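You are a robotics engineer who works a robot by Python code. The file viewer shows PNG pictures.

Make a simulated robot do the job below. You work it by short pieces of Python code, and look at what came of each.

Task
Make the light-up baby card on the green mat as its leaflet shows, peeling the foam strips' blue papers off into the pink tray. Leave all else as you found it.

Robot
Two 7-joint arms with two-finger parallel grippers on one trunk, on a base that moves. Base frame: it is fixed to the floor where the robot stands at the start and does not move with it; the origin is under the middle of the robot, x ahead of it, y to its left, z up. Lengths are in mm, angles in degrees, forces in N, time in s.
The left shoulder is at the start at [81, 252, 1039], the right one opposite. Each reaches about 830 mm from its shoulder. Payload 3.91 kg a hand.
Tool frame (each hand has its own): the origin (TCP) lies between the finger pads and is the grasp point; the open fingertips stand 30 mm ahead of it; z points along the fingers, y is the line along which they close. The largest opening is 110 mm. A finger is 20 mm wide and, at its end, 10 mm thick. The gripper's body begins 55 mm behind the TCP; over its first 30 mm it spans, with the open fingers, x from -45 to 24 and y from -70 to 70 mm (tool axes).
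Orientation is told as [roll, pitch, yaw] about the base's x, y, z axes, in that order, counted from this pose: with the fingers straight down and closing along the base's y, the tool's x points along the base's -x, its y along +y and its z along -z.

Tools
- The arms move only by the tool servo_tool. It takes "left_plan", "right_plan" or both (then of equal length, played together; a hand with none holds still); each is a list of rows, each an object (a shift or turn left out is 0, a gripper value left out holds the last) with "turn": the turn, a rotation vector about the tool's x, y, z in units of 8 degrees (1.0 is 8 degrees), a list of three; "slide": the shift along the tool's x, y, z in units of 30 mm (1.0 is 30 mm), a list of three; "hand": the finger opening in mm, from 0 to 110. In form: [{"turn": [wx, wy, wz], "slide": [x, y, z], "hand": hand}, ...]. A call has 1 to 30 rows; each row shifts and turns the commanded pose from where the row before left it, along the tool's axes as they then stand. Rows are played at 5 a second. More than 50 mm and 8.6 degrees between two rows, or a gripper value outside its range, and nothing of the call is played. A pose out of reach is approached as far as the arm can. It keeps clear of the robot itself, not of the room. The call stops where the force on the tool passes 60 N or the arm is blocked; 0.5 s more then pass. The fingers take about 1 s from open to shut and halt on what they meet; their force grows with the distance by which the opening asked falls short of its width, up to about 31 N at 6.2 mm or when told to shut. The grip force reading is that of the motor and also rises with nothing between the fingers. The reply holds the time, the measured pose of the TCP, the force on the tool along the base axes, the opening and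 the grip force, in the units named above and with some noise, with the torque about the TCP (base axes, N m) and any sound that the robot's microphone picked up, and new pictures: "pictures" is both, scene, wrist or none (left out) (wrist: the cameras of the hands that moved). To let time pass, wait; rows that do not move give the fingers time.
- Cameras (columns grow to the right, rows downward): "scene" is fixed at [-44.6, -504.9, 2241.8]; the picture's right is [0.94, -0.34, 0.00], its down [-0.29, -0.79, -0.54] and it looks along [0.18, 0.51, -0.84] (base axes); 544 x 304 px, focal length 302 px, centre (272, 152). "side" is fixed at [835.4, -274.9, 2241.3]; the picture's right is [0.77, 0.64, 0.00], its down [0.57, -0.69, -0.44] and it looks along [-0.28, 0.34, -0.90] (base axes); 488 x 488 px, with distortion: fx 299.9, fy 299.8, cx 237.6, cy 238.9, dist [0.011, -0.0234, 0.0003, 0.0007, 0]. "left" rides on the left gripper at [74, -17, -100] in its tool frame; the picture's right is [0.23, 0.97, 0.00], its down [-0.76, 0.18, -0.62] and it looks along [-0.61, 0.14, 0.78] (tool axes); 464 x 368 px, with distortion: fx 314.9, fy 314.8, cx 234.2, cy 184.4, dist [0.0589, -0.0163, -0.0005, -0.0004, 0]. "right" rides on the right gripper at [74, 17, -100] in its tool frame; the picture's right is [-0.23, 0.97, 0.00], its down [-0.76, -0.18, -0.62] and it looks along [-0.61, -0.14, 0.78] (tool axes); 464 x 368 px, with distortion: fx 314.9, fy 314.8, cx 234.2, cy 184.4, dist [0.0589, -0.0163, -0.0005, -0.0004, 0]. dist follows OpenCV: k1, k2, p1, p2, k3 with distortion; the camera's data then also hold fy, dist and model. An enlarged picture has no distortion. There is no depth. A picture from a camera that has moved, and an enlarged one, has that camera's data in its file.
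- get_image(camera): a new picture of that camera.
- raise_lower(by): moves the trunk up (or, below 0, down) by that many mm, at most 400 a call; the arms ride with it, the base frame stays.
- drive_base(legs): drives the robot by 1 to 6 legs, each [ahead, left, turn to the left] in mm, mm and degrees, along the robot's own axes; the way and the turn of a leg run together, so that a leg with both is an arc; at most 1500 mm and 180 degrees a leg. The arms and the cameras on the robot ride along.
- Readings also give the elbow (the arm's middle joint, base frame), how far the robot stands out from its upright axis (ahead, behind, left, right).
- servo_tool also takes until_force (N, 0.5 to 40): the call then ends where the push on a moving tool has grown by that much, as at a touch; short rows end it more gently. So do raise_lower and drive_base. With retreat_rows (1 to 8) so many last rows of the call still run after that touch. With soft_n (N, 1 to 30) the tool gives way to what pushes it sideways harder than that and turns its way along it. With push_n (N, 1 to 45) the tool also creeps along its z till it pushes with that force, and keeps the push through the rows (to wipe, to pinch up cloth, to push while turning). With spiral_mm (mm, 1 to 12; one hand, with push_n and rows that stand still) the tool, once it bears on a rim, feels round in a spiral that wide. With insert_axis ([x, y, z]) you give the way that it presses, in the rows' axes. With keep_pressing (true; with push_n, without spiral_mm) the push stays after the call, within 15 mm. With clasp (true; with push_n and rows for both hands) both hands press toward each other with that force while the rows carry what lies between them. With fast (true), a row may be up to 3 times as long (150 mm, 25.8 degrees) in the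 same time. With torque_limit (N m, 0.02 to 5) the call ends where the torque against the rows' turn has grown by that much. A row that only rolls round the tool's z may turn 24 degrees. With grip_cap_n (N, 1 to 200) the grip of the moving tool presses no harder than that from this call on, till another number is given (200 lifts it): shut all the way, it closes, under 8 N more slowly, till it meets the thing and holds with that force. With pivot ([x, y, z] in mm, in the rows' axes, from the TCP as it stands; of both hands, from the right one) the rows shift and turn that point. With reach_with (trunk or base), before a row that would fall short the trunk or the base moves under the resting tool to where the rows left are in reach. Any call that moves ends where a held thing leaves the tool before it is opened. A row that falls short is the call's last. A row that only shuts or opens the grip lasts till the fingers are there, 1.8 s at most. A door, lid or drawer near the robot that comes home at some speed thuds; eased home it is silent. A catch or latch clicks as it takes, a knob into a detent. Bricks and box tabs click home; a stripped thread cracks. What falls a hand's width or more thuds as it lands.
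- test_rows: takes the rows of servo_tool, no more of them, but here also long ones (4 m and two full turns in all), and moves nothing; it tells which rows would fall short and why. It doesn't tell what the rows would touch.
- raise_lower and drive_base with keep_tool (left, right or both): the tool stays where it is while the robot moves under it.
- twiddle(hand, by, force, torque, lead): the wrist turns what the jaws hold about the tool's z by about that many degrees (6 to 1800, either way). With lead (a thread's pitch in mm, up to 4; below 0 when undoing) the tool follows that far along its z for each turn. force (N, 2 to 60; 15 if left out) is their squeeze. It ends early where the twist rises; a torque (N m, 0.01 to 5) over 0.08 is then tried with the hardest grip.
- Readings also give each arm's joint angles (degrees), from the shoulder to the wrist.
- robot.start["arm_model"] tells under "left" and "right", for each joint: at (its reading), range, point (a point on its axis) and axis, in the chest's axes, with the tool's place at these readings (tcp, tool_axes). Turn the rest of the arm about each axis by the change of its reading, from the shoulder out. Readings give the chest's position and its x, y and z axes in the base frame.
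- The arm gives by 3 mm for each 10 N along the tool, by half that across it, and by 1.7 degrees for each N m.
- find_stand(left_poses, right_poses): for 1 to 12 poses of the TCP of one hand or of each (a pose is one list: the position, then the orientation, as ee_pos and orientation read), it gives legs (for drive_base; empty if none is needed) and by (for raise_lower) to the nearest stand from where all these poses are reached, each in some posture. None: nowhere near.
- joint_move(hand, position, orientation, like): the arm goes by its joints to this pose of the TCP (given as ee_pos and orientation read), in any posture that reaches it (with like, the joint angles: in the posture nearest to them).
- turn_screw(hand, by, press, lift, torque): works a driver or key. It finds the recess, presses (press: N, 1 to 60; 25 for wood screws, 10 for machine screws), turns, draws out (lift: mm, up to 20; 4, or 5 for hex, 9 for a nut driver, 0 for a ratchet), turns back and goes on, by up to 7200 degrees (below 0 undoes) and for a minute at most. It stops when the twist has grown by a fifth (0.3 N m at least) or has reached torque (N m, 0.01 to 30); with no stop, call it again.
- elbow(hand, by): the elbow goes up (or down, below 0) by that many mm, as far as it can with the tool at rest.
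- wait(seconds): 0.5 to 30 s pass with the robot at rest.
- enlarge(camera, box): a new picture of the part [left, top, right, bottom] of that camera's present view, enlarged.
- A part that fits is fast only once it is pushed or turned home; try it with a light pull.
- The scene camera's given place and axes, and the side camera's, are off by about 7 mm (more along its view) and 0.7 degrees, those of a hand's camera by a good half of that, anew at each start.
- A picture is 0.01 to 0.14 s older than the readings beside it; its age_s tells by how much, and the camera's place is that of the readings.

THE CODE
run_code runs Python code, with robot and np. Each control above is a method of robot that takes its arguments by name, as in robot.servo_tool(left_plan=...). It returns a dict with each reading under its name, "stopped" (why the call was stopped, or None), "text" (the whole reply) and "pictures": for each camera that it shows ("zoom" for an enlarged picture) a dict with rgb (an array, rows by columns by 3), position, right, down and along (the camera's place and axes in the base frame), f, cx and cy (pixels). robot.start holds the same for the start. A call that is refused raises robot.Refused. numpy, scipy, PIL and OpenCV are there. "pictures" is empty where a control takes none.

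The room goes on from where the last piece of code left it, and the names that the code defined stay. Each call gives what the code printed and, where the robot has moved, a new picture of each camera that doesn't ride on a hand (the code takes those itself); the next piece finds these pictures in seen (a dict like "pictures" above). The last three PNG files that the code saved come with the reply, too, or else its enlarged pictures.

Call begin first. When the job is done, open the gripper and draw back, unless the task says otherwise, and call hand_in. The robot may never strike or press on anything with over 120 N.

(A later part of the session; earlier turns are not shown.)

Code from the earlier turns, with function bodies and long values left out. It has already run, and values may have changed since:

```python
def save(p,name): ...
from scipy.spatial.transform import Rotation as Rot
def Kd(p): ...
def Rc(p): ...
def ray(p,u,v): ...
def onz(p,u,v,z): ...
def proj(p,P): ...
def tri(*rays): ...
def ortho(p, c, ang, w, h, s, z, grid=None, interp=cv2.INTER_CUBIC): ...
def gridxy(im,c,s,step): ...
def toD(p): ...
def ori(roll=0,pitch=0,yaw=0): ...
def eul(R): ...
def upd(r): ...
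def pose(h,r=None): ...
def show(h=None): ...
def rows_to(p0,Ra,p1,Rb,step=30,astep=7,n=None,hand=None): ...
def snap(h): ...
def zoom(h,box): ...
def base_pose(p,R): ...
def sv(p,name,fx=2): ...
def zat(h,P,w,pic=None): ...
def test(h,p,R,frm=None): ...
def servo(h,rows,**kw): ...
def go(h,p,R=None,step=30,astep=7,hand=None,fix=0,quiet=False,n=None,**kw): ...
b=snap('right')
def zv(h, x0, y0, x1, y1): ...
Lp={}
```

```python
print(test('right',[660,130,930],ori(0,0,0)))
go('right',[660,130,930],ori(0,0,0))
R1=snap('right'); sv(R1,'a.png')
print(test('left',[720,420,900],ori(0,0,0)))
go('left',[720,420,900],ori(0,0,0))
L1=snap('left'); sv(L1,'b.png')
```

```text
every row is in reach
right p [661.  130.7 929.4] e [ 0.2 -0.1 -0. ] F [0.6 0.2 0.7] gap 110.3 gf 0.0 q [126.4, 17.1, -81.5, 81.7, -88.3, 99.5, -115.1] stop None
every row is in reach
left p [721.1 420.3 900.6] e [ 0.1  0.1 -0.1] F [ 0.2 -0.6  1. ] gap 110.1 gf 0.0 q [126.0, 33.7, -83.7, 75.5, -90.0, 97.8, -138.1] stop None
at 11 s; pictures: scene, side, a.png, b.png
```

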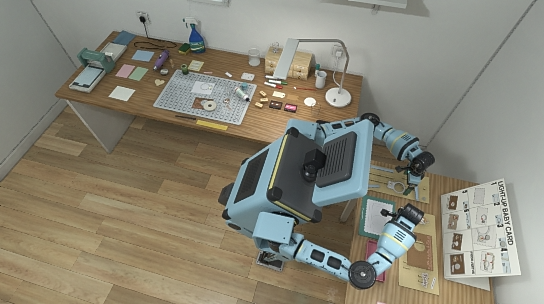

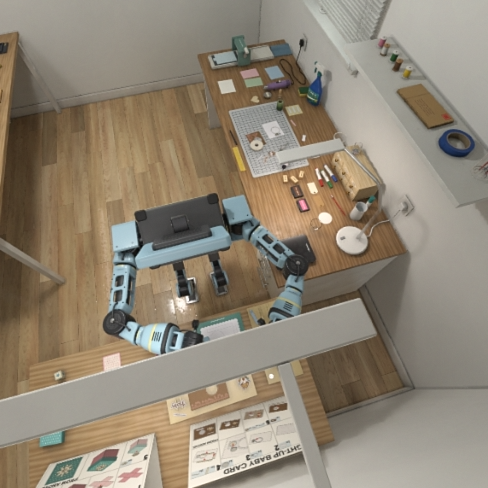

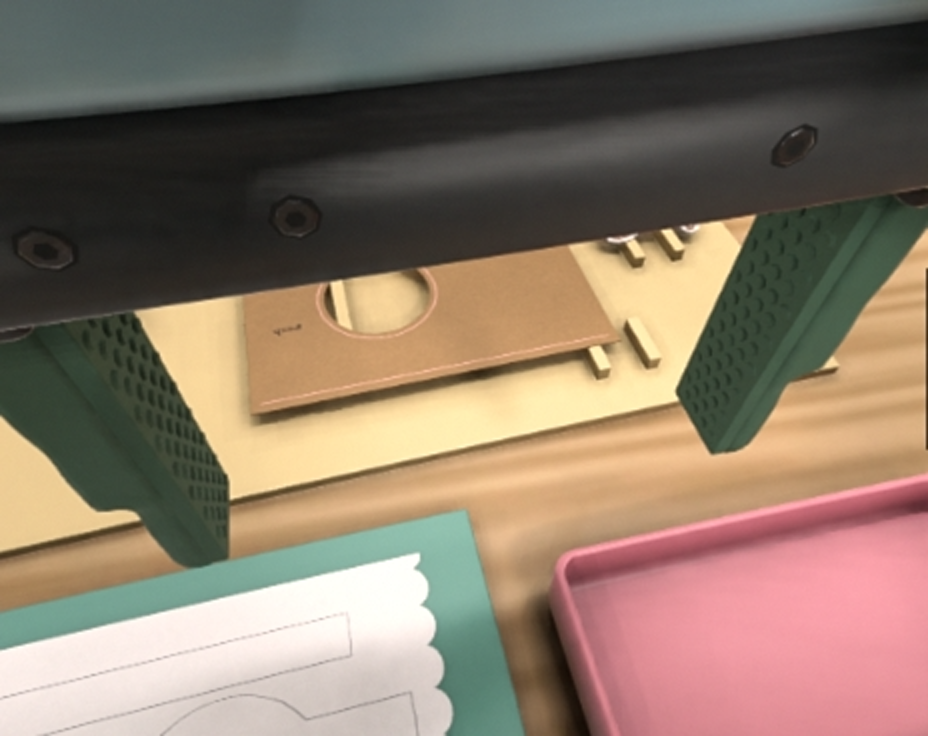

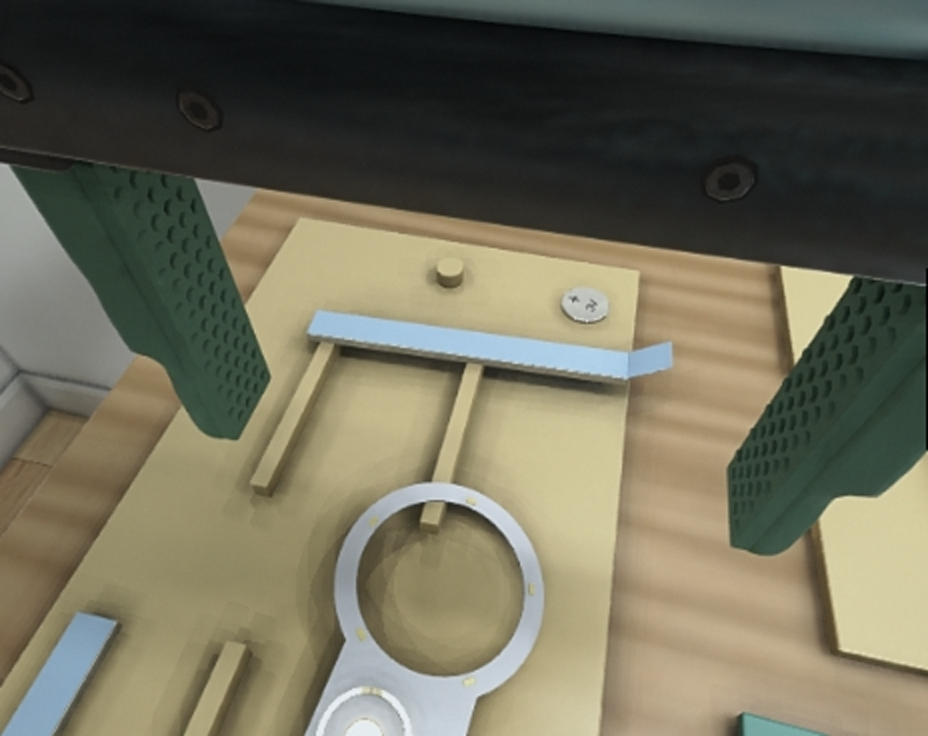

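```python
L1b=zv('left',520,250,690,390); sv(L1b,'a.png')
R1b=zv('right',230,200,700,500); sv(R1b,'b.png')
go('right',[730,70,920],ori(0,-8,0))
R2=snap('right'); sv(R2,'c.png')
```

```text
right p [730.4  68.5 920.6] e [-0.2 -7.9  0.2] F [-0.2 -0.4 -0.1] gap 110.3 gf 0.1 q [127.3, 21.5, -82.5, 74.8, -95.7, 94.6, -127.4] stop None
at 12 s; pictures: scene, side, a.png, b.png, c.png
```

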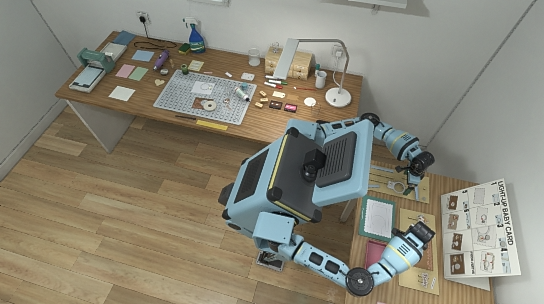

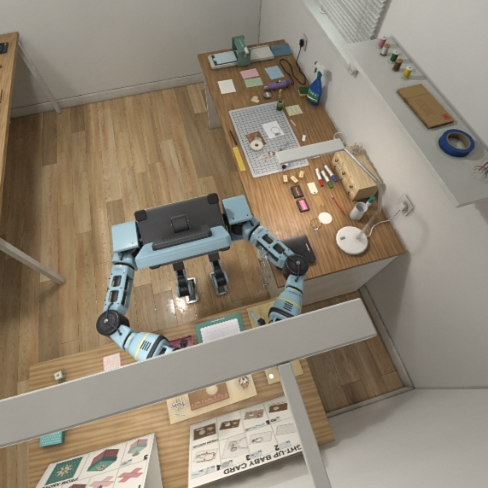

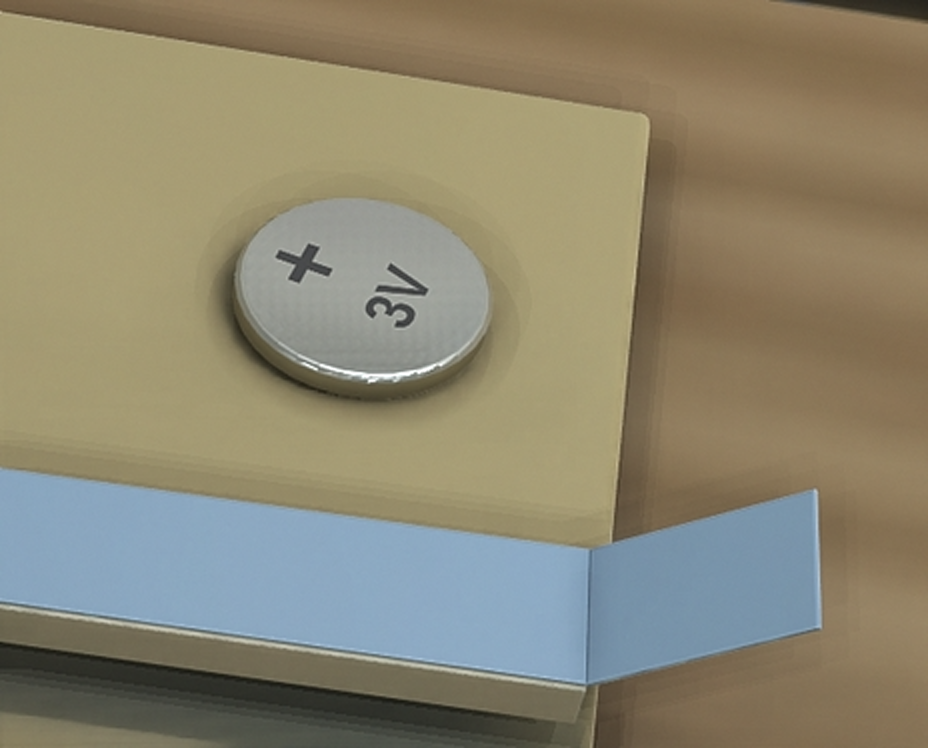

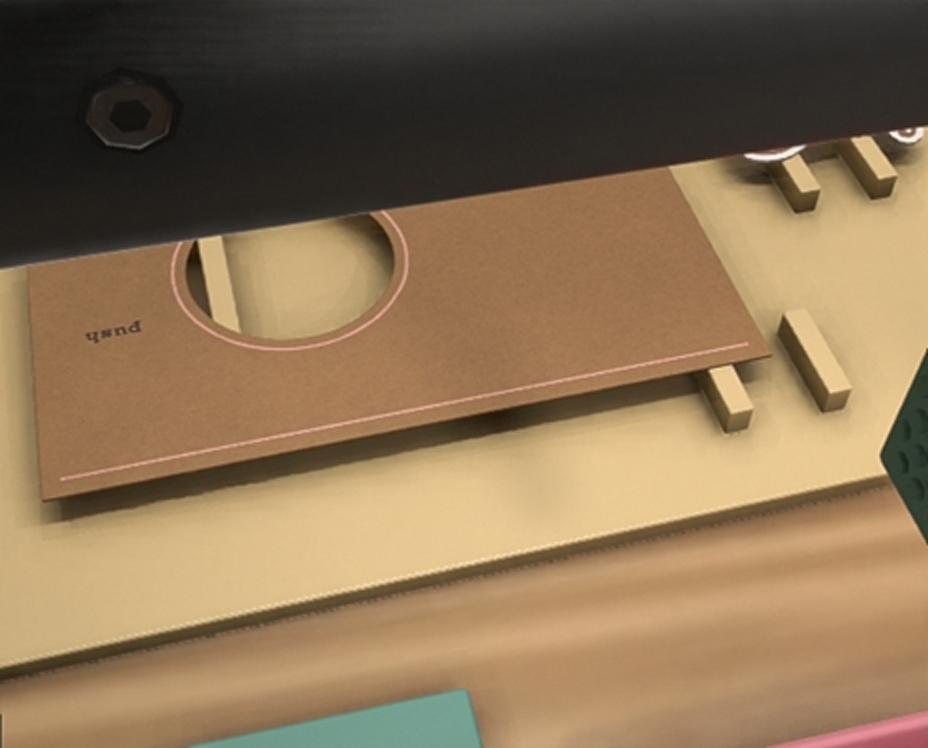

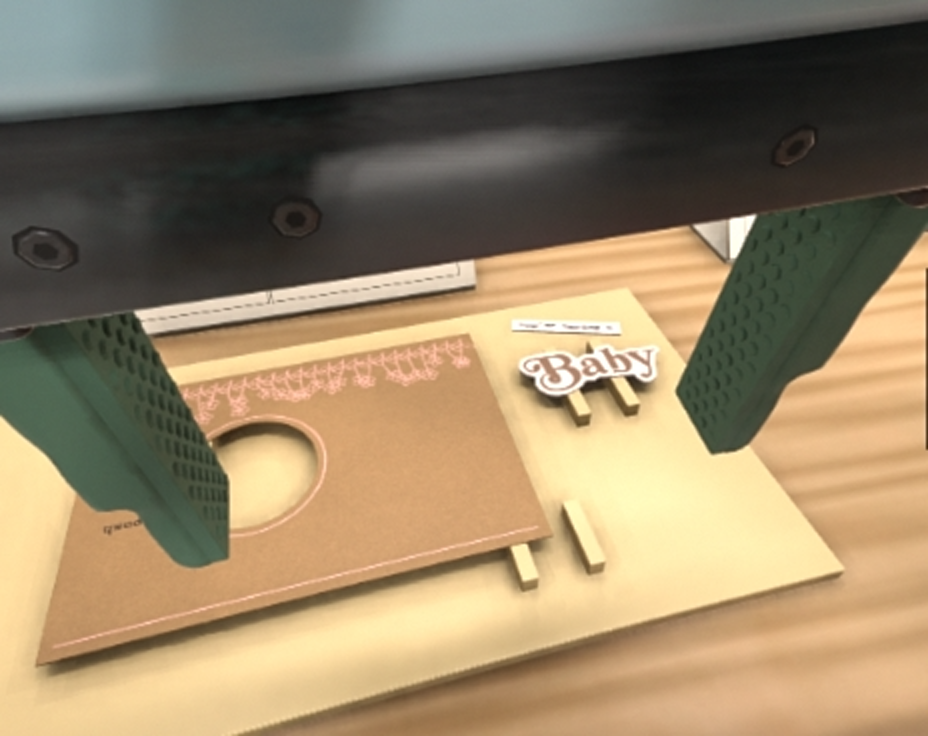

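```python
R2b=zv('right',490,290,690,440); sv(R2b,'a.png')
go('right',[560,50,920],ori(0,0,0))
go('left',[560,420,920],ori(0,0,0))
r=robot.drive_base(legs=[[110,0,0]]); upd(r); print(r['text']); show()
```

```text
right p [558.1  49.  918.7] e [ 0.  -0.4 -0.2] F [ 0.2 -0.2 -0.1] gap 110.3 gf 0.0 q [126.0, 36.9, -79.2, 113.8, -83.9, 100.2, -102.4] stop None
left p [558.4 419.4 918.4] e [-0.1  0.  -0. ] F [ 0.9 -0.5  0.4] gap 110.1 gf 0.1 q [128.8, 51.9, -80.8, 117.3, -81.6, 100.0, -113.6] stop None
t: 17.0
left_ee_pos: [787.1, -38.6, 919.4]
left_orientation: [-0.1, 0.1, -35.0]
left_force: [0.7, 0.0, 0.0]
left_torque: [-0.01, -0.04, 0.02]
left_finger_gap: 110.1
left_grasp_force: 0.0
left_joint angles: [128.7, 51.9, -80.8, 117.3, -81.5, 100.1, -113.6]
left_elbow: [818.6, 263.3, 1049.8]
right_ee_pos: [576.4, -343.1, 918.4]
right_orientation: [-0.1, -0.2, -35.0]
right_force: [0.4, 0.9, 0.1]
right_torque: [0.0, -0.05, -0.02]
right_finger_gap: 110.3
right_grasp_force: 0.1
right_joint angles: [126.9, 36.7, -78.7, 113.4, -83.0, 101.0, -102.4]
right_elbow: [337.7, -523.8, 1047.6]
trunk travel left (down, up): [-289.0, 226.0]
robot x, y, heading: [279.3, 33.4, -35.4]
stands out: [507.0, 317.0, 564.0, 495.0]
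chest position: [333.1, -1.9, 1038.7]
chest axes: [[0.6771, -0.4753, -0.5618], [0.5745, 0.8185, 0.0], [0.4598, -0.3228, 0.8273]]
left p [666.9 419.8 919.4] e [-0.1  0.1 -0. ] F [0.6 0.4 0. ] gap 110.1 gf 0.0 q [128.7, 51.9, -80.8, 117.3, -81.5, 100.1, -113.6] stop None
right p [669.   49.6 918.4] e [-0.1 -0.2 -0. ] F [-0.2  1.   0.1] gap 110.3 gf 0.1 q [126.9, 36.7, -78.7, 113.4, -83.0, 101.0, -102.4] stop None
at 17 s; pictures: scene, side, a.png
```

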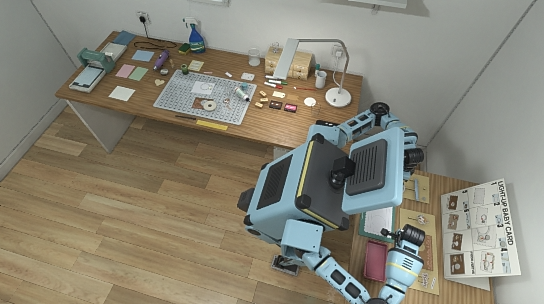

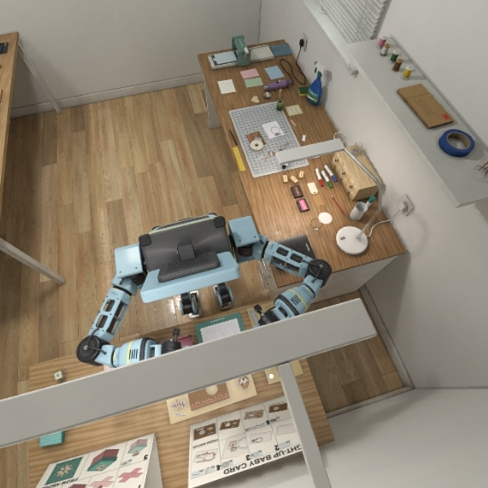

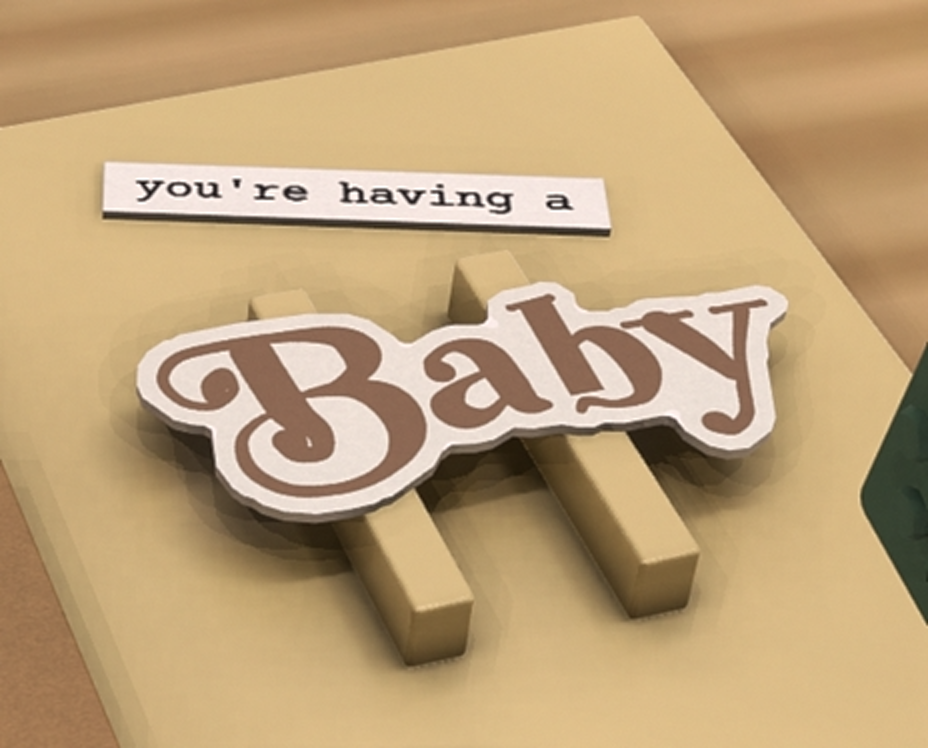

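```python
print({k:v for k,v in R2b.items() if k!='rgb'}); print({k:v for k,v in R2.items() if k!='rgb'})
go('right',[600,-60,950],ori(0,0,0))
def testpath(h,wps):
    p0,Ra=pose(h); rows=[]
    for p,R in wps:
        rows+=rows_to(p0,Ra,p,R,step=150,astep=20); p0,Ra=np.array(p,float),R
    return robot.test_rows(**{h+'_plan':rows[:30]})['text']
for h in('left','right'):
  for y in(-150,-120,-90,-60,-30,30,60,90,120,150):
    print(h,y,testpath(h,[([630,235,800],ori(0,0,y/2)),([630,235,800],ori(0,0,y))])[:200])
```

```text
{'position': array([ 644.06833882,   84.74912934, 1009.4       ]), 'right': array([0.2201147 , 0.97509688, 0.0283    ]), 'down': array([ 0.66791094, -0.17176545,  0.7241    ]), 'along': array([ 0.71091626, -0.14043203, -0.6892    ]), 'f': 1474.2, 'cx': 535.0, 'cy': 181.6, 'age_s': 0.035}
{'position': array([ 644.06833882,   84.74912934, 1009.4       ]), 'right': array([0.2201147 , 0.97509688, 0.0283    ]), 'down': array([ 0.66791094, -0.17176545,  0.7241    ]), 'along': array([ 0.71091626, -0.14043203, -0.6892    ]), 'f': 314.9, 'cx': 234.2, 'cy': 184.4, 'fy': 314.8, 'dist': array([ 0.0589, -0.0163, -0.0005, -0.0004,  0.    ]), 'model': 'radial', 'age_s': 0.035}
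right p [601.3 -58.9 951.1] e [ 0.  -0.2 -0. ] F [0.3 0.2 0.7] gap 110.3 gf 0.2 q [129.0, 59.2, -73.9, 129.6, -74.8, 103.8, -107.4] stop None
left -150 left hand would fall short: row 5, 6, 7, 8 (row 5: joint 7 at its end (1 is at the shoulder); short by 0.0 mm and 9.0 degrees; another posture of the arm reaches the last pose; with reach_with the rob
left -120 left hand would fall short: row 6, 7, 8 (row 6: joint 7 at its end (1 is at the shoulder); short by 0.0 mm and 5.0 degrees; another posture of the arm reaches the last pose; with reach_with the robot 
left -90 left hand would fall short: row 6 (row 6: joint 7 at its end (1 is at the shoulder); short by 0.0 mm and 5.0 degrees; another posture of the arm reaches the last pose; with reach_with the robot looks 
left -60 every row is in reach
left -30 every row is in reach
left 30 every row is in reach
left 60 every row is in reach
left 90 every row is in reach
left 120 every row is in reach
left 150 every row is in reach
right -150 every row is in reach
right -120 every row is in reach
right -90 every row is in reach
right -60 every row is in reach
right -30 every row is in reach
right 30 every row is in reach
right 60 every row is in reach
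right 90 right hand would fall short: row 6 (row 6: joint 7 at its end (1 is at the shoulder); short by 0.0 mm and 3.0 degrees; another posture of the arm reaches the last pose; with reach_with the robot looks
right 120 right hand would fall short: row 6, 7, 8 (row 6: joint 7 at its end (1 is at the shoulder); short by 0.0 mm and 3.0 degrees; another posture of the arm reaches the last pose; with reach_with the robot
right 150 right hand would fall short: row 5, 6, 7, 8 (row 5: joint 7 at its end (1 is at the shoulder); short by 0.0 mm and 7.0 degrees; another posture of the arm reaches the last pose; with reach_with the ro
at 18 s; pictures: scene, side
```

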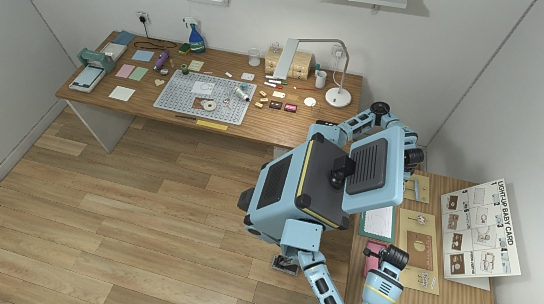

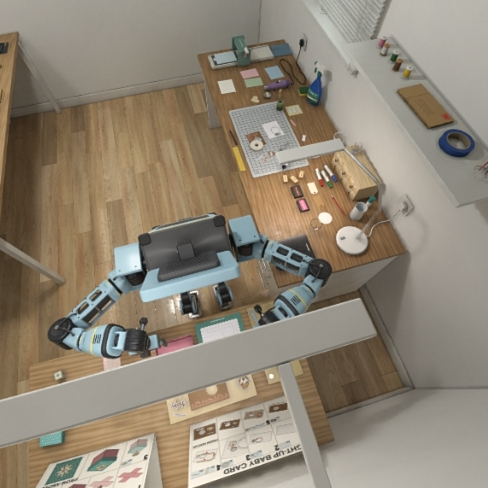

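```python
CAMP={'left':np.array([74,-17,-100.]),'right':np.array([74,17,-100.])}
VD={'left':np.array([-0.43,0.10,0.93]),'right':np.array([-0.43,-0.10,0.93])}
def lookp(h,T,dist,R):
    v=VD[h]/np.linalg.norm(VD[h]); return np.array(T,float)-R@(CAMP[h]+v*dist)
def zfit(h,pts,pic,margin=6):
    uv=proj(pic,np.array(pts,float)); lo=uv.min(0)-margin; hi=uv.max(0)+margin
    lo=np.maximum(lo,0); hi=np.minimum(hi,[464,368])
    return zoom(h,[lo[0],lo[1],hi[0],hi[1]])
def rest(t=0.5): return upd(robot.wait(seconds=t))
cal={'left':[],'right':[]}
CC=np.array([635,235,765.])
cardpts=[CC+[i*70,j*100,0] for i in(-1,1) for j in(-1,1)]
def calview(h,e,dist):
    R=ori(*e); p=lookp(h,CC,dist,R)
    t=test(h,p,R)
    if 'every' not in t: print(e,t[:150]); return
    go(h,p,R); rest(0.6)
    s=snap(h); z=zfit(h,cardpts,s); cal[h].append((s,z,pose(h)))
for e,d in [((0,0,-60),260),((0,-15,-20),280),((0,10,0),250),((15,0,30),260),((0,0,70),250),((0,0,110),270),((-10,10,150),260)]:
    calview('left',e,d)
ims=[ortho(z,CC,0,240,170,2,765) for s,z,_ in cal['left']]
while len(ims)%3: ims.append(ims[0]*0)
save(np.vstack([np.hstack(ims[i:i+3]) for i in range(0,len(ims),3)]),'a.png')
```

```text
left p [609.4 259.7 901. ] e [  0.    0.  -60.2] F [ 0.2 -0.1 -0.4] gap 110.1 gf 0.0 q [125.2, 26.9, -81.1, 120.4, -84.3, 97.5, -146.1] stop None
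left p [555.  253.8 900. ] e [  0.2 -15.4 -20. ] F [-0.8  0.3  0.2] gap 110.1 gf 0.0 q [127.0, 26.5, -82.7, 139.0, -96.6, 94.4, -88.0] stop None
left p [628.2 226.6 895.4] e [ 0.3 10.3 -0. ] F [ 0.3 -0.1  0.4] gap 110.1 gf 0.0 q [123.1, 20.1, -81.9, 106.5, -77.8, 98.5, -92.1] stop None
left p [626.  180.  893.3] e [15.   0.  30.4] F [ 0.  -0.4  0. ] gap 110.1 gf 0.2 q [132.4, 5.8, -91.9, 96.0, -73.9, 101.1, -59.0] stop None
left p [633.1 204.7 890.1] e [ 0.1 -0.1 70. ] F [ 0.1 -0.4 -0.6] gap 110.1 gf 0.0 q [134.2, 17.5, -92.4, 109.7, -80.5, 87.4, -18.2] stop None
left p [657.1 202.4 909. ] e [ -0.2   0.  110.3] F [-0.8 -0.3 -0.1] gap 110.1 gf 0.1 q [135.5, 16.6, -93.6, 104.2, -79.0, 87.2, 17.3] stop None
left p [635.8 217.3 903.2] e [ -9.8  10.  149.8] F [-0.1 -0.3 -0.6] gap 110.1 gf 0.0 q [140.9, 17.0, -98.4, 117.0, -89.4, 85.3, 70.0] stop None
at 35 s; pictures: scene, side, a.png
```

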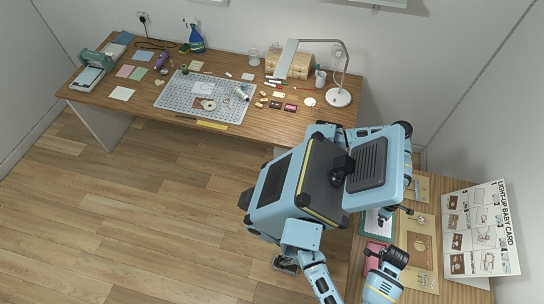

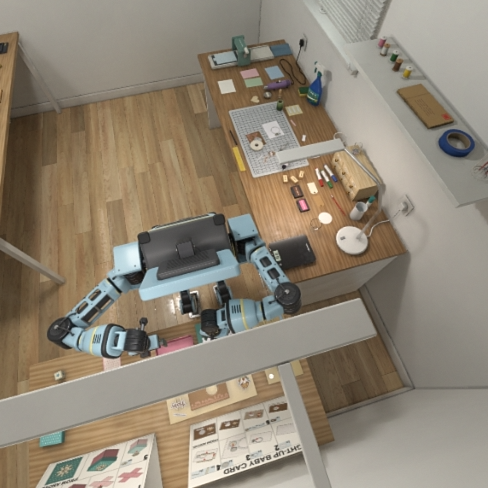

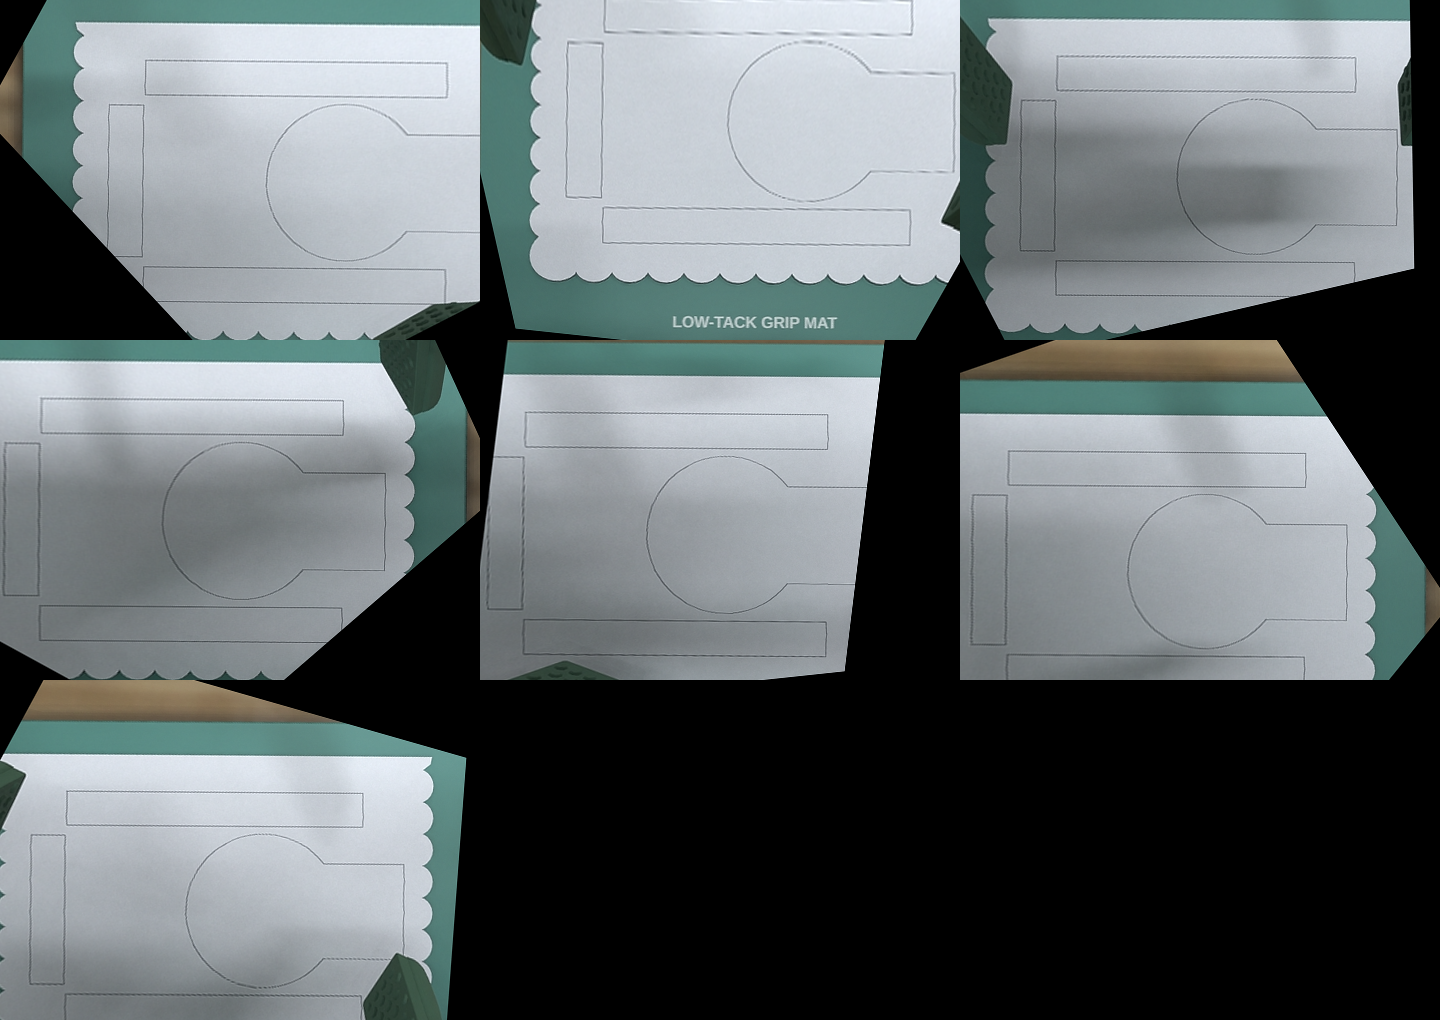

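```python
def o2w(u,v,c,w,h,s,z,ang=0):
    a=np.radians(ang); up=np.array([np.cos(a),np.sin(a)]); rt=np.array([np.sin(a),-np.cos(a)])
    xy=np.array(c[:2])+(u-int(w*s)/2)/s*rt-(v-int(h*s)/2)/s*up; return np.array([xy[0],xy[1],z])
obs=[(407,135),(871-480,72),(1316-960,129),(303,472-340),(788-480,487-340),(1266-960,524-340),(324,864-680)]
rays=[]
for (s,z,_),(u,v) in zip(cal['left'],obs):
    P=o2w(u,v,CC,240,170,2,765); d=P-z['position']; rays.append((z['position'],d/np.linalg.norm(d)))
print(tri(*rays))
```

```text
(array([638.7112829 , 186.08364391, 810.90225423]), [5.283379088918467, 4.077167040101999, 3.121732153408018, 2.5260759783893674, 3.13765983638979, 4.812795565512057, 6.419180330515446])
at 35 s; pictures: none, as the robot has not moved
```

```python
CC=np.array([632,238,810.])
cardpts=[CC+[i*62,j*90,0] for i in(-1,1) for j in(-1,1)]
go('left',[620,330,950],ori(0,0,70))
go('left',[600,500,960],ori(0,0,0))
for e,d in [((0,0,55),250),((0,-15,20),270),((0,10,0),250),((-15,0,-30),250),((0,0,-70),240),((0,0,-110),260),((10,10,-150),250),((0,0,-180),240)]:
    calview('right',e,d)
ims=[ortho(z,CC,0,200,150,2.2,810) for s,z,_ in cal['right']]
while len(ims)%3: ims.append(ims[0]*0)
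save(np.vstack([np.hstack(ims[i:i+3]) for i in range(0,len(ims),3)]),'a.png')
```

```text
left p [620.4 329.5 949.7] e [ 0.1 -0.1 69.8] F [-0.5 -1.2  0.3] gap 110.1 gf 0.1 q [139.8, 39.5, -89.5, 122.2, -73.5, 92.6, -27.0] stop None
left p [597.5 501.  961.1] e [-0.3  0.   0.1] F [-0.1  0.1 -0.5] gap 110.1 gf 0.1 q [133.7, 70.6, -80.1, 128.6, -74.6, 102.6, -119.7] stop None
right p [607.  216.6 936.8] e [-0.2  0.1 55.2] F [ 1.1  0.5 -0.4] gap 110.3 gf 0.0 q [128.2, 9.4, -81.1, 106.3, -82.4, 98.0, -137.4] stop None
right p [558.8 221.5 937.6] e [  0.  -14.8  19.8] F [-0.4 -0.   0.2] gap 110.3 gf 0.0 q [132.0, 8.9, -81.7, 123.2, -92.4, 94.5, -85.5] stop None
right p [623.3 245.5 939.1] e [ 0.  10.3  0.1] F [-0.6  0.3  0.2] gap 110.3 gf 0.0 q [127.3, 4.1, -80.1, 92.3, -75.2, 100.0, -89.3] stop None
right p [626.4 286.  930.8] e [-15.1  -0.5 -29.8] F [ 0.   0.  -0.4] gap 110.3 gf 0.2 q [137.2, -10.1, -93.5, 77.2, -69.0, 101.0, -63.1] stop None
right p [628.9 263.  926.4] e [  0.    0.1 -70.3] F [ 1.1 -0.1 -0.2] gap 110.3 gf 0.1 q [139.4, 1.7, -94.4, 95.0, -74.1, 84.8, -17.8] stop None
right p [651.2 268.8 943.7] e [  -0.3    0.  -110.3] F [ 0.4  0.4 -0.5] gap 110.3 gf 0.1 q [142.8, 0.4, -96.7, 88.8, -69.8, 84.2, 16.3] stop None
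right p [630.8 254.4 938.4] e [  10.3   10.4 -150.2] F [ 0.4 -0.2 -0.2] gap 110.3 gf 0.1 q [153.5, -0.9, -104.5, 101.7, -75.8, 76.6, 69.0] stop None
right p [660.6 231.1 927. ] e [ -0.2  -0.2 179.8] F [-0.2  0.2  1.1] gap 110.3 gf 0.1 q [148.3, 5.5, -104.6, 94.4, -65.5, 77.0, 83.0] stop None
at 58 s; pictures: scene, side, a.png
```

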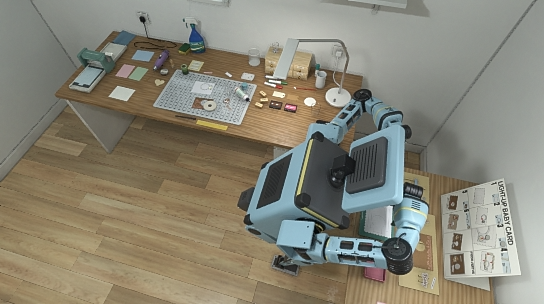

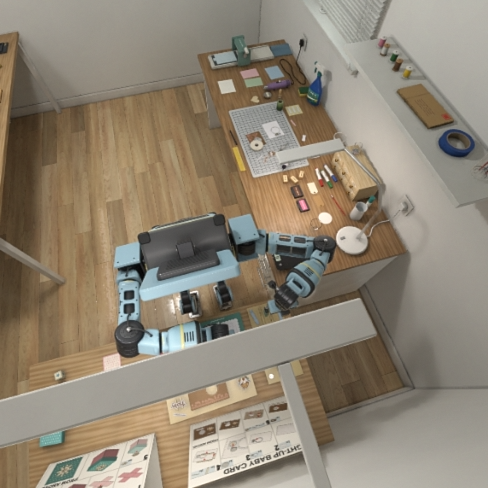

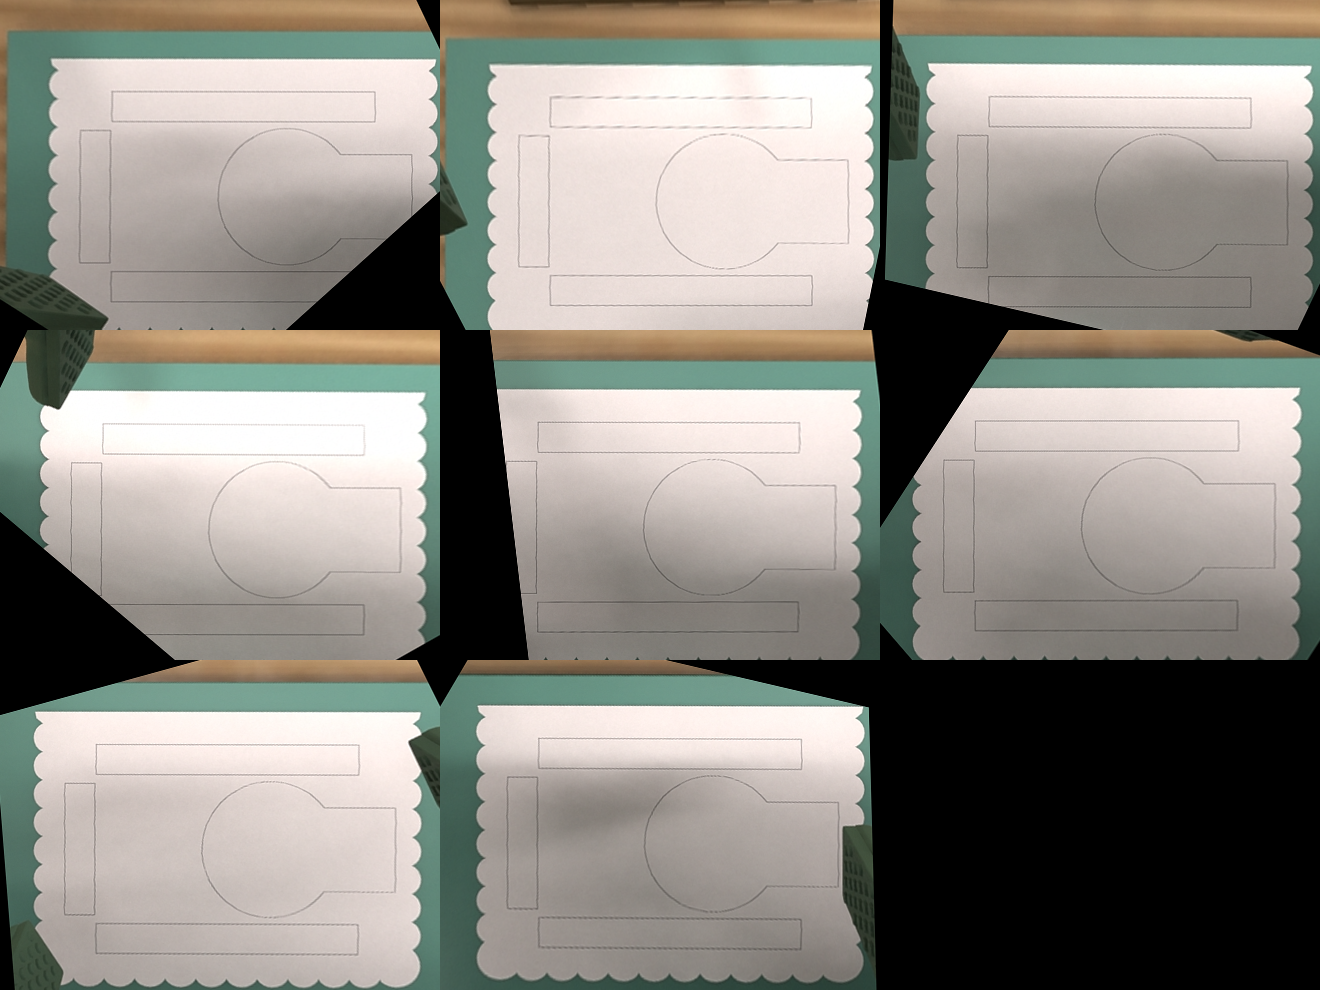

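```python
from scipy.ndimage import map_coordinates, gaussian_filter
from scipy.optimize import least_squares
def gray(im): return im.astype(np.float32).mean(2)
# card coords: X right, Y up, origin at centre of view 7 then refit
def px(u,v): return np.array([(u-220)/2.2,-(v-165)/2.2])
def seg(p,q,n): 
    t=np.linspace(0.08,0.92,n)[:,None]; d=(q-p)/np.linalg.norm(q-p); return p+(q-p)*t, np.tile([-d[1],d[0]],(n,1))
lines=[('Y',px(96,84.5),px(359,85)),('Y',px(96,114.5),px(359,115)),('X',px(96,84.5),px(96,114.5)),('X',px(359,85),px(359,115)),
('Y',px(96,264),px(358,264.5)),('Y',px(96,294),px(358,294.5)),('X',px(96,264),px(96,294)),('X',px(358,264),px(358,294)),
('X',px(65,123),px(64.5,255)),('X',px(95,123),px(94.5,255)),('Y',px(65,123),px(95,123)),('Y',px(65,255),px(95,255)),
('Y',px(324,148),px(396,148)),('Y',px(324,232),px(396,232)),('X',px(396,148),px(396,232))]
TP=[];TN=[];TI=[]
for i,(k,p,q) in enumerate(lines):
    n=max(6,int(np.linalg.norm(q-p)/3)); a_,b_=seg(p,q,n); TP.append(a_);TN.append(b_);TI+=[i]*n
th=np.radians(np.linspace(45,315,50)); nn=np.stack([np.cos(th),np.sin(th)],1); TP.append(px(270,189.5)+31*nn);TN.append(nn);TI+=[len(lines)]*50
TP=np.vstack(TP);TN=np.vstack(TN);TI=np.array(TI)
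def c2w(XY,c=CC,z=810): return np.stack([c[0]+XY[...,1],c[1]-XY[...,0],np.full(XY.shape[:-1],z)],-1)
def samp(g,pic,P):
    uv=proj(pic,P); return map_coordinates(g,[uv[...,1],uv[...,0]],order=1,cval=np.nan)
OBS=[]
for h in cal:
  for vi,(s,z,_) in enumerate(cal[h]):
    g=gray(z['rgb']); dk=(gaussian_filter(g,4)-gaussian_filter(g,0.8))/(gaussian_filter(g,4)+10)
    dkc=np.clip(dk,0,0.06)
    best=(-1,)
    for dx in np.arange(-12,12,.5):
      sh=np.stack([np.full(48,dx),np.arange(-12,12,.5)],1)
      sc=np.nan_to_num(samp(dkc,z,c2w(TP[None]+sh[:,None]))).sum(1); j=sc.argmax()
      if sc[j]>best[0]: best=(sc[j],sh[j])
    t=np.arange(-1.3,1.31,.05)
    XY=TP[:,None]+best[1]+TN[:,None]*t[None,:,None]
    pr=samp(dk,z,c2w(XY)); ok=~np.isnan(pr).any(1); pr=np.nan_to_num(pr)
    j=pr.argmax(1); ok&=(pr.max(1)>0.02)&(j>3)&(j<len(t)-4)&(np.nan_to_num(samp(g,z,c2w(XY))).min(1)>65)
    w=np.clip(pr-pr.max(1,keepdims=True)*.5,0,None); tt=(w*t).sum(1)/(w.sum(1)+1e-9)
    uv=proj(z,c2w(TP+best[1]+TN*tt[:,None]))
    xn=np.stack([(uv[:,0]-z['cx'])/z['f'],(uv[:,1]-z['cy'])/z['f'],np.ones(len(uv))],1)
    OBS.append((h,z,xn[ok],TI[ok])); print(h,vi,best[1],ok.sum())
def corr(p,d):
    q=dict(p); Rm=Rc(p).T; q['position']=np.array(p['position'])+Rm@d[:3]; Rn=Rm@Rot.from_rotvec(np.radians(d[3:6])).as_matrix()
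    q['right'],q['down'],q['along']=Rn.T; return q
lv0=np.array([ (p+q)[0 if k=='X' else 1]/2 for k,p,q in lines]); isX=np.array([k=='X' for k,_,_ in lines]+[False])
def resid(x,pv=0.15,pr_=0.04):
    dl,dr=x[:6],x[6:12]; z0,tht=x[12:14]; lv=np.append(x[14:29],0); cx,cy,rr=x[29:32]; V=x[32:].reshape(-1,6); out=[]
    c,s=np.cos(np.radians(tht)),np.sin(np.radians(tht))
    for (h,z,xn,ti),v in zip(OBS,V):
        q=corr(z,(dl if h=='left' else dr)+v); r=xn@Rc(q); P=q['position']+r*((z0-q['position'][2])/r[:,2])[:,None]
        X=-(P[:,1]-CC[1]);Y=P[:,0]-CC[0]; X,Y=c*X+s*Y,-s*X+c*Y
        e=np.where(ti==15,np.hypot(X-cx,Y-cy)-rr,np.where(isX[ti],X,Y)-lv[ti]); out.append(e/0.3)
    out.append((V/np.array([pv]*3+[pr_]*3)).ravel()); out.append(x[:12]/np.tile([5,5,5,.6,.6,.6],2))
    return np.concatenate(out)
x0=np.concatenate([np.zeros(12),[810,0],lv0,px(270,189.5),[31],np.zeros(6*len(OBS))])
sol=least_squares(resid,x0,loss='soft_l1'); x=sol.x
np.set_printoptions(suppress=True,linewidth=160)
sd=np.sqrt(np.diag(np.linalg.inv(sol.jac.T@sol.jac)))
print(x[:14].round(2)); print(sd[:14].round(2)); print(x[14:32].round(2)); print(x[32:].reshape(-1,6).round(2)); print(np.median(abs(sol.fun))*.3)
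```

```text
left 0 [ 5. -4.] 164
left 1 [ 5.5 -4.5] 236
left 2 [ 5.5 -0.5] 170
left 3 [ 6.5 -0.5] 310
left 4 [2.  1.5] 194
left 5 [-1.5  0.5] 232
left 6 [-4.5 -2.5] 180
right 0 [ 7. -3.] 292
right 1 [ 6. -5.] 312
right 2 [ 5.5 -5.5] 311
right 3 [ 3.  -4.5] 285
right 4 [ 0.5 -3.5] 289
right 5 [-0.5 -2.5] 314
right 6 [0. 0.] 314
right 7 [1. 3.] 307
[  3.94  -2.21   3.52  -0.05   0.07   0.05   4.96  -0.09   1.36  -0.39  -0.59   0.08 808.11  -0.47]
[0.35 0.59 2.05 0.05 0.1  0.11 0.34 0.77 2.32 0.05 0.1  0.11 0.69 0.14]
[ 34.99  21.24 -53.82  66.08 -47.19 -60.93 -53.81  66.08 -68.19 -54.43  17.17 -43.24   6.26 -32.21  82.95  25.88 -12.97  31.16]
[[ 0.08 -0.04  0.   -0.    0.03 -0.03]
 [-0.11  1.31  0.71 -0.03 -0.03  0.01]
 [-0.04 -0.5   0.05  0.05 -0.05  0.07]
 [-1.06  0.89  0.12 -0.05 -0.04 -0.  ]
 [ 0.02  0.06 -0.16 -0.01  0.01 -0.02]
 [ 0.05 -0.33 -0.22  0.03  0.01 -0.01]
 [ 1.17 -0.04 -0.06  0.01  0.08  0.01]
 [-0.09  0.15  1.58 -0.04 -0.01 -0.  ]
 [ 0.27 -0.23 -0.05  0.01  0.02  0.02]
 [ 0.77  0.3  -0.2  -0.06  0.09  0.02]
 [-0.26 -0.17 -0.16  0.17 -0.02 -0.03]
 [-0.92 -0.1  -0.1   0.06 -0.08 -0.03]
 [ 0.1  -0.37  0.3   0.11  0.01  0.07]
 [-0.13  0.1  -0.08 -0.03 -0.03 -0.02]
 [ 0.12  0.38  1.32 -0.08  0.04 -0.01]]
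0.03269236261526132
at 58 s; pictures: none, as the robot has not moved
```

```python
ps=[];cs=[]
for i in range(8):
    rest(0.5); p,R=pose('right'); s=snap('right'); s2=snap('right'); 
    print(p.round(2),eul(R).round(2),'cam',s['position'].round(2),s2['position'].round(2),(R.T@(s['position']-p)).round(2),s['along'].round(4))
sol=least_squares(resid,x0,kwargs=dict(pv=0.6,pr_=0.08)); x=sol.x
sd=np.sqrt(np.diag(np.linalg.inv(sol.jac.T@sol.jac)))
print(x[:14].round(2)); print(sd[:14].round(2)); print(x[14:32].round(2)); print(x[32:].reshape(-1,6).round(2))
```

```text
[660.38 231.43 927.1 ] [ -0.1  -0.1 179.9] cam [ 734.94  213.69 1028.4 ] [ 734.94  213.69 1028.4 ] [  74.41   17.44 -101.46] [-0.6069  0.1437 -0.7817]
[660.38 231.43 927.1 ] [ -0.1  -0.1 179.9] cam [ 734.89  213.77 1028.3 ] [ 734.89  213.77 1028.3 ] [  74.36   17.35 -101.36] [-0.6069  0.1437 -0.7817]
[660.38 231.43 927.1 ] [ -0.1  -0.1 179.9] cam [ 734.94  213.69 1028.3 ] [ 734.94  213.69 1028.3 ] [  74.41   17.44 -101.36] [-0.6069  0.1438 -0.7816]
[660.38 231.43 927.1 ] [ -0.1  -0.1 179.9] cam [ 734.94  213.69 1028.3 ] [ 734.94  213.69 1028.3 ] [  74.41   17.44 -101.36] [-0.6069  0.1438 -0.7816]
[660.38 231.43 927.1 ] [ -0.1  -0.1 179.9] cam [ 734.94  213.69 1028.3 ] [ 734.94  213.69 1028.3 ] [  74.41   17.44 -101.36] [-0.6069  0.1438 -0.7816]
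[660.38 231.43 927.1 ] [ -0.1  -0.1 179.9] cam [ 734.94  213.69 1028.3 ] [ 734.94  213.69 1028.3 ] [  74.41   17.44 -101.36] [-0.6069  0.1438 -0.7816]
[660.38 231.43 927.1 ] [ -0.1  -0.1 179.9] cam [ 734.94  213.69 1028.3 ] [ 734.94  213.69 1028.3 ] [  74.41   17.44 -101.36] [-0.6069  0.1438 -0.7816]
[660.38 231.43 927.1 ] [ -0.1  -0.1 179.9] cam [ 734.94  213.69 1028.3 ] [ 734.94  213.69 1028.3 ] [  74.41   17.44 -101.36] [-0.6069  0.1438 -0.7816]
[  3.92  -3.38  11.56  -0.03   0.06  -0.05   4.53  -2.58  11.28  -0.37  -0.52  -0.01 807.68  -0.35]
[0.43 0.77 2.51 0.05 0.12 0.14 0.41 0.96 2.78 0.05 0.12 0.14 0.96 0.17]
[ 33.65  20.42 -51.68  63.61 -45.42 -58.65 -51.69  63.66 -65.53 -52.28  16.49 -41.6    6.   -31.01  79.89  25.   -12.5   29.98]
[[-0.32 -0.1  -1.63 -0.08 -0.04 -0.07]
 [-0.43  1.13  1.87 -0.02  0.    0.02]
 [-0.02 -0.96  0.07  0.05 -0.03  0.08]
 [-0.96  0.75  0.66 -0.04  0.03  0.  ]
 [ 0.04 -0.03 -0.34 -0.    0.02 -0.04]
 [ 0.2  -0.63  0.3   0.02  0.   -0.03]
 [ 1.54 -0.2  -0.76  0.07  0.02  0.04]
 [-0.19  0.29  1.25 -0.01  0.    0.01]
 [ 0.34 -0.61  0.14 -0.04 -0.02  0.02]
 [ 0.88  0.53 -0.52 -0.03  0.06  0.01]
 [-0.42 -0.56 -0.67  0.09  0.03 -0.  ]
 [-0.97  0.01 -0.83  0.04 -0.07 -0.04]
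 [ 0.34 -0.67  0.43  0.04 -0.03  0.05]
 [-0.2   0.33 -0.3  -0.03 -0.02 -0.03]
 [ 0.29  0.65  0.67 -0.07  0.03 -0.02]]
at 62 s; pictures: scene, side
```

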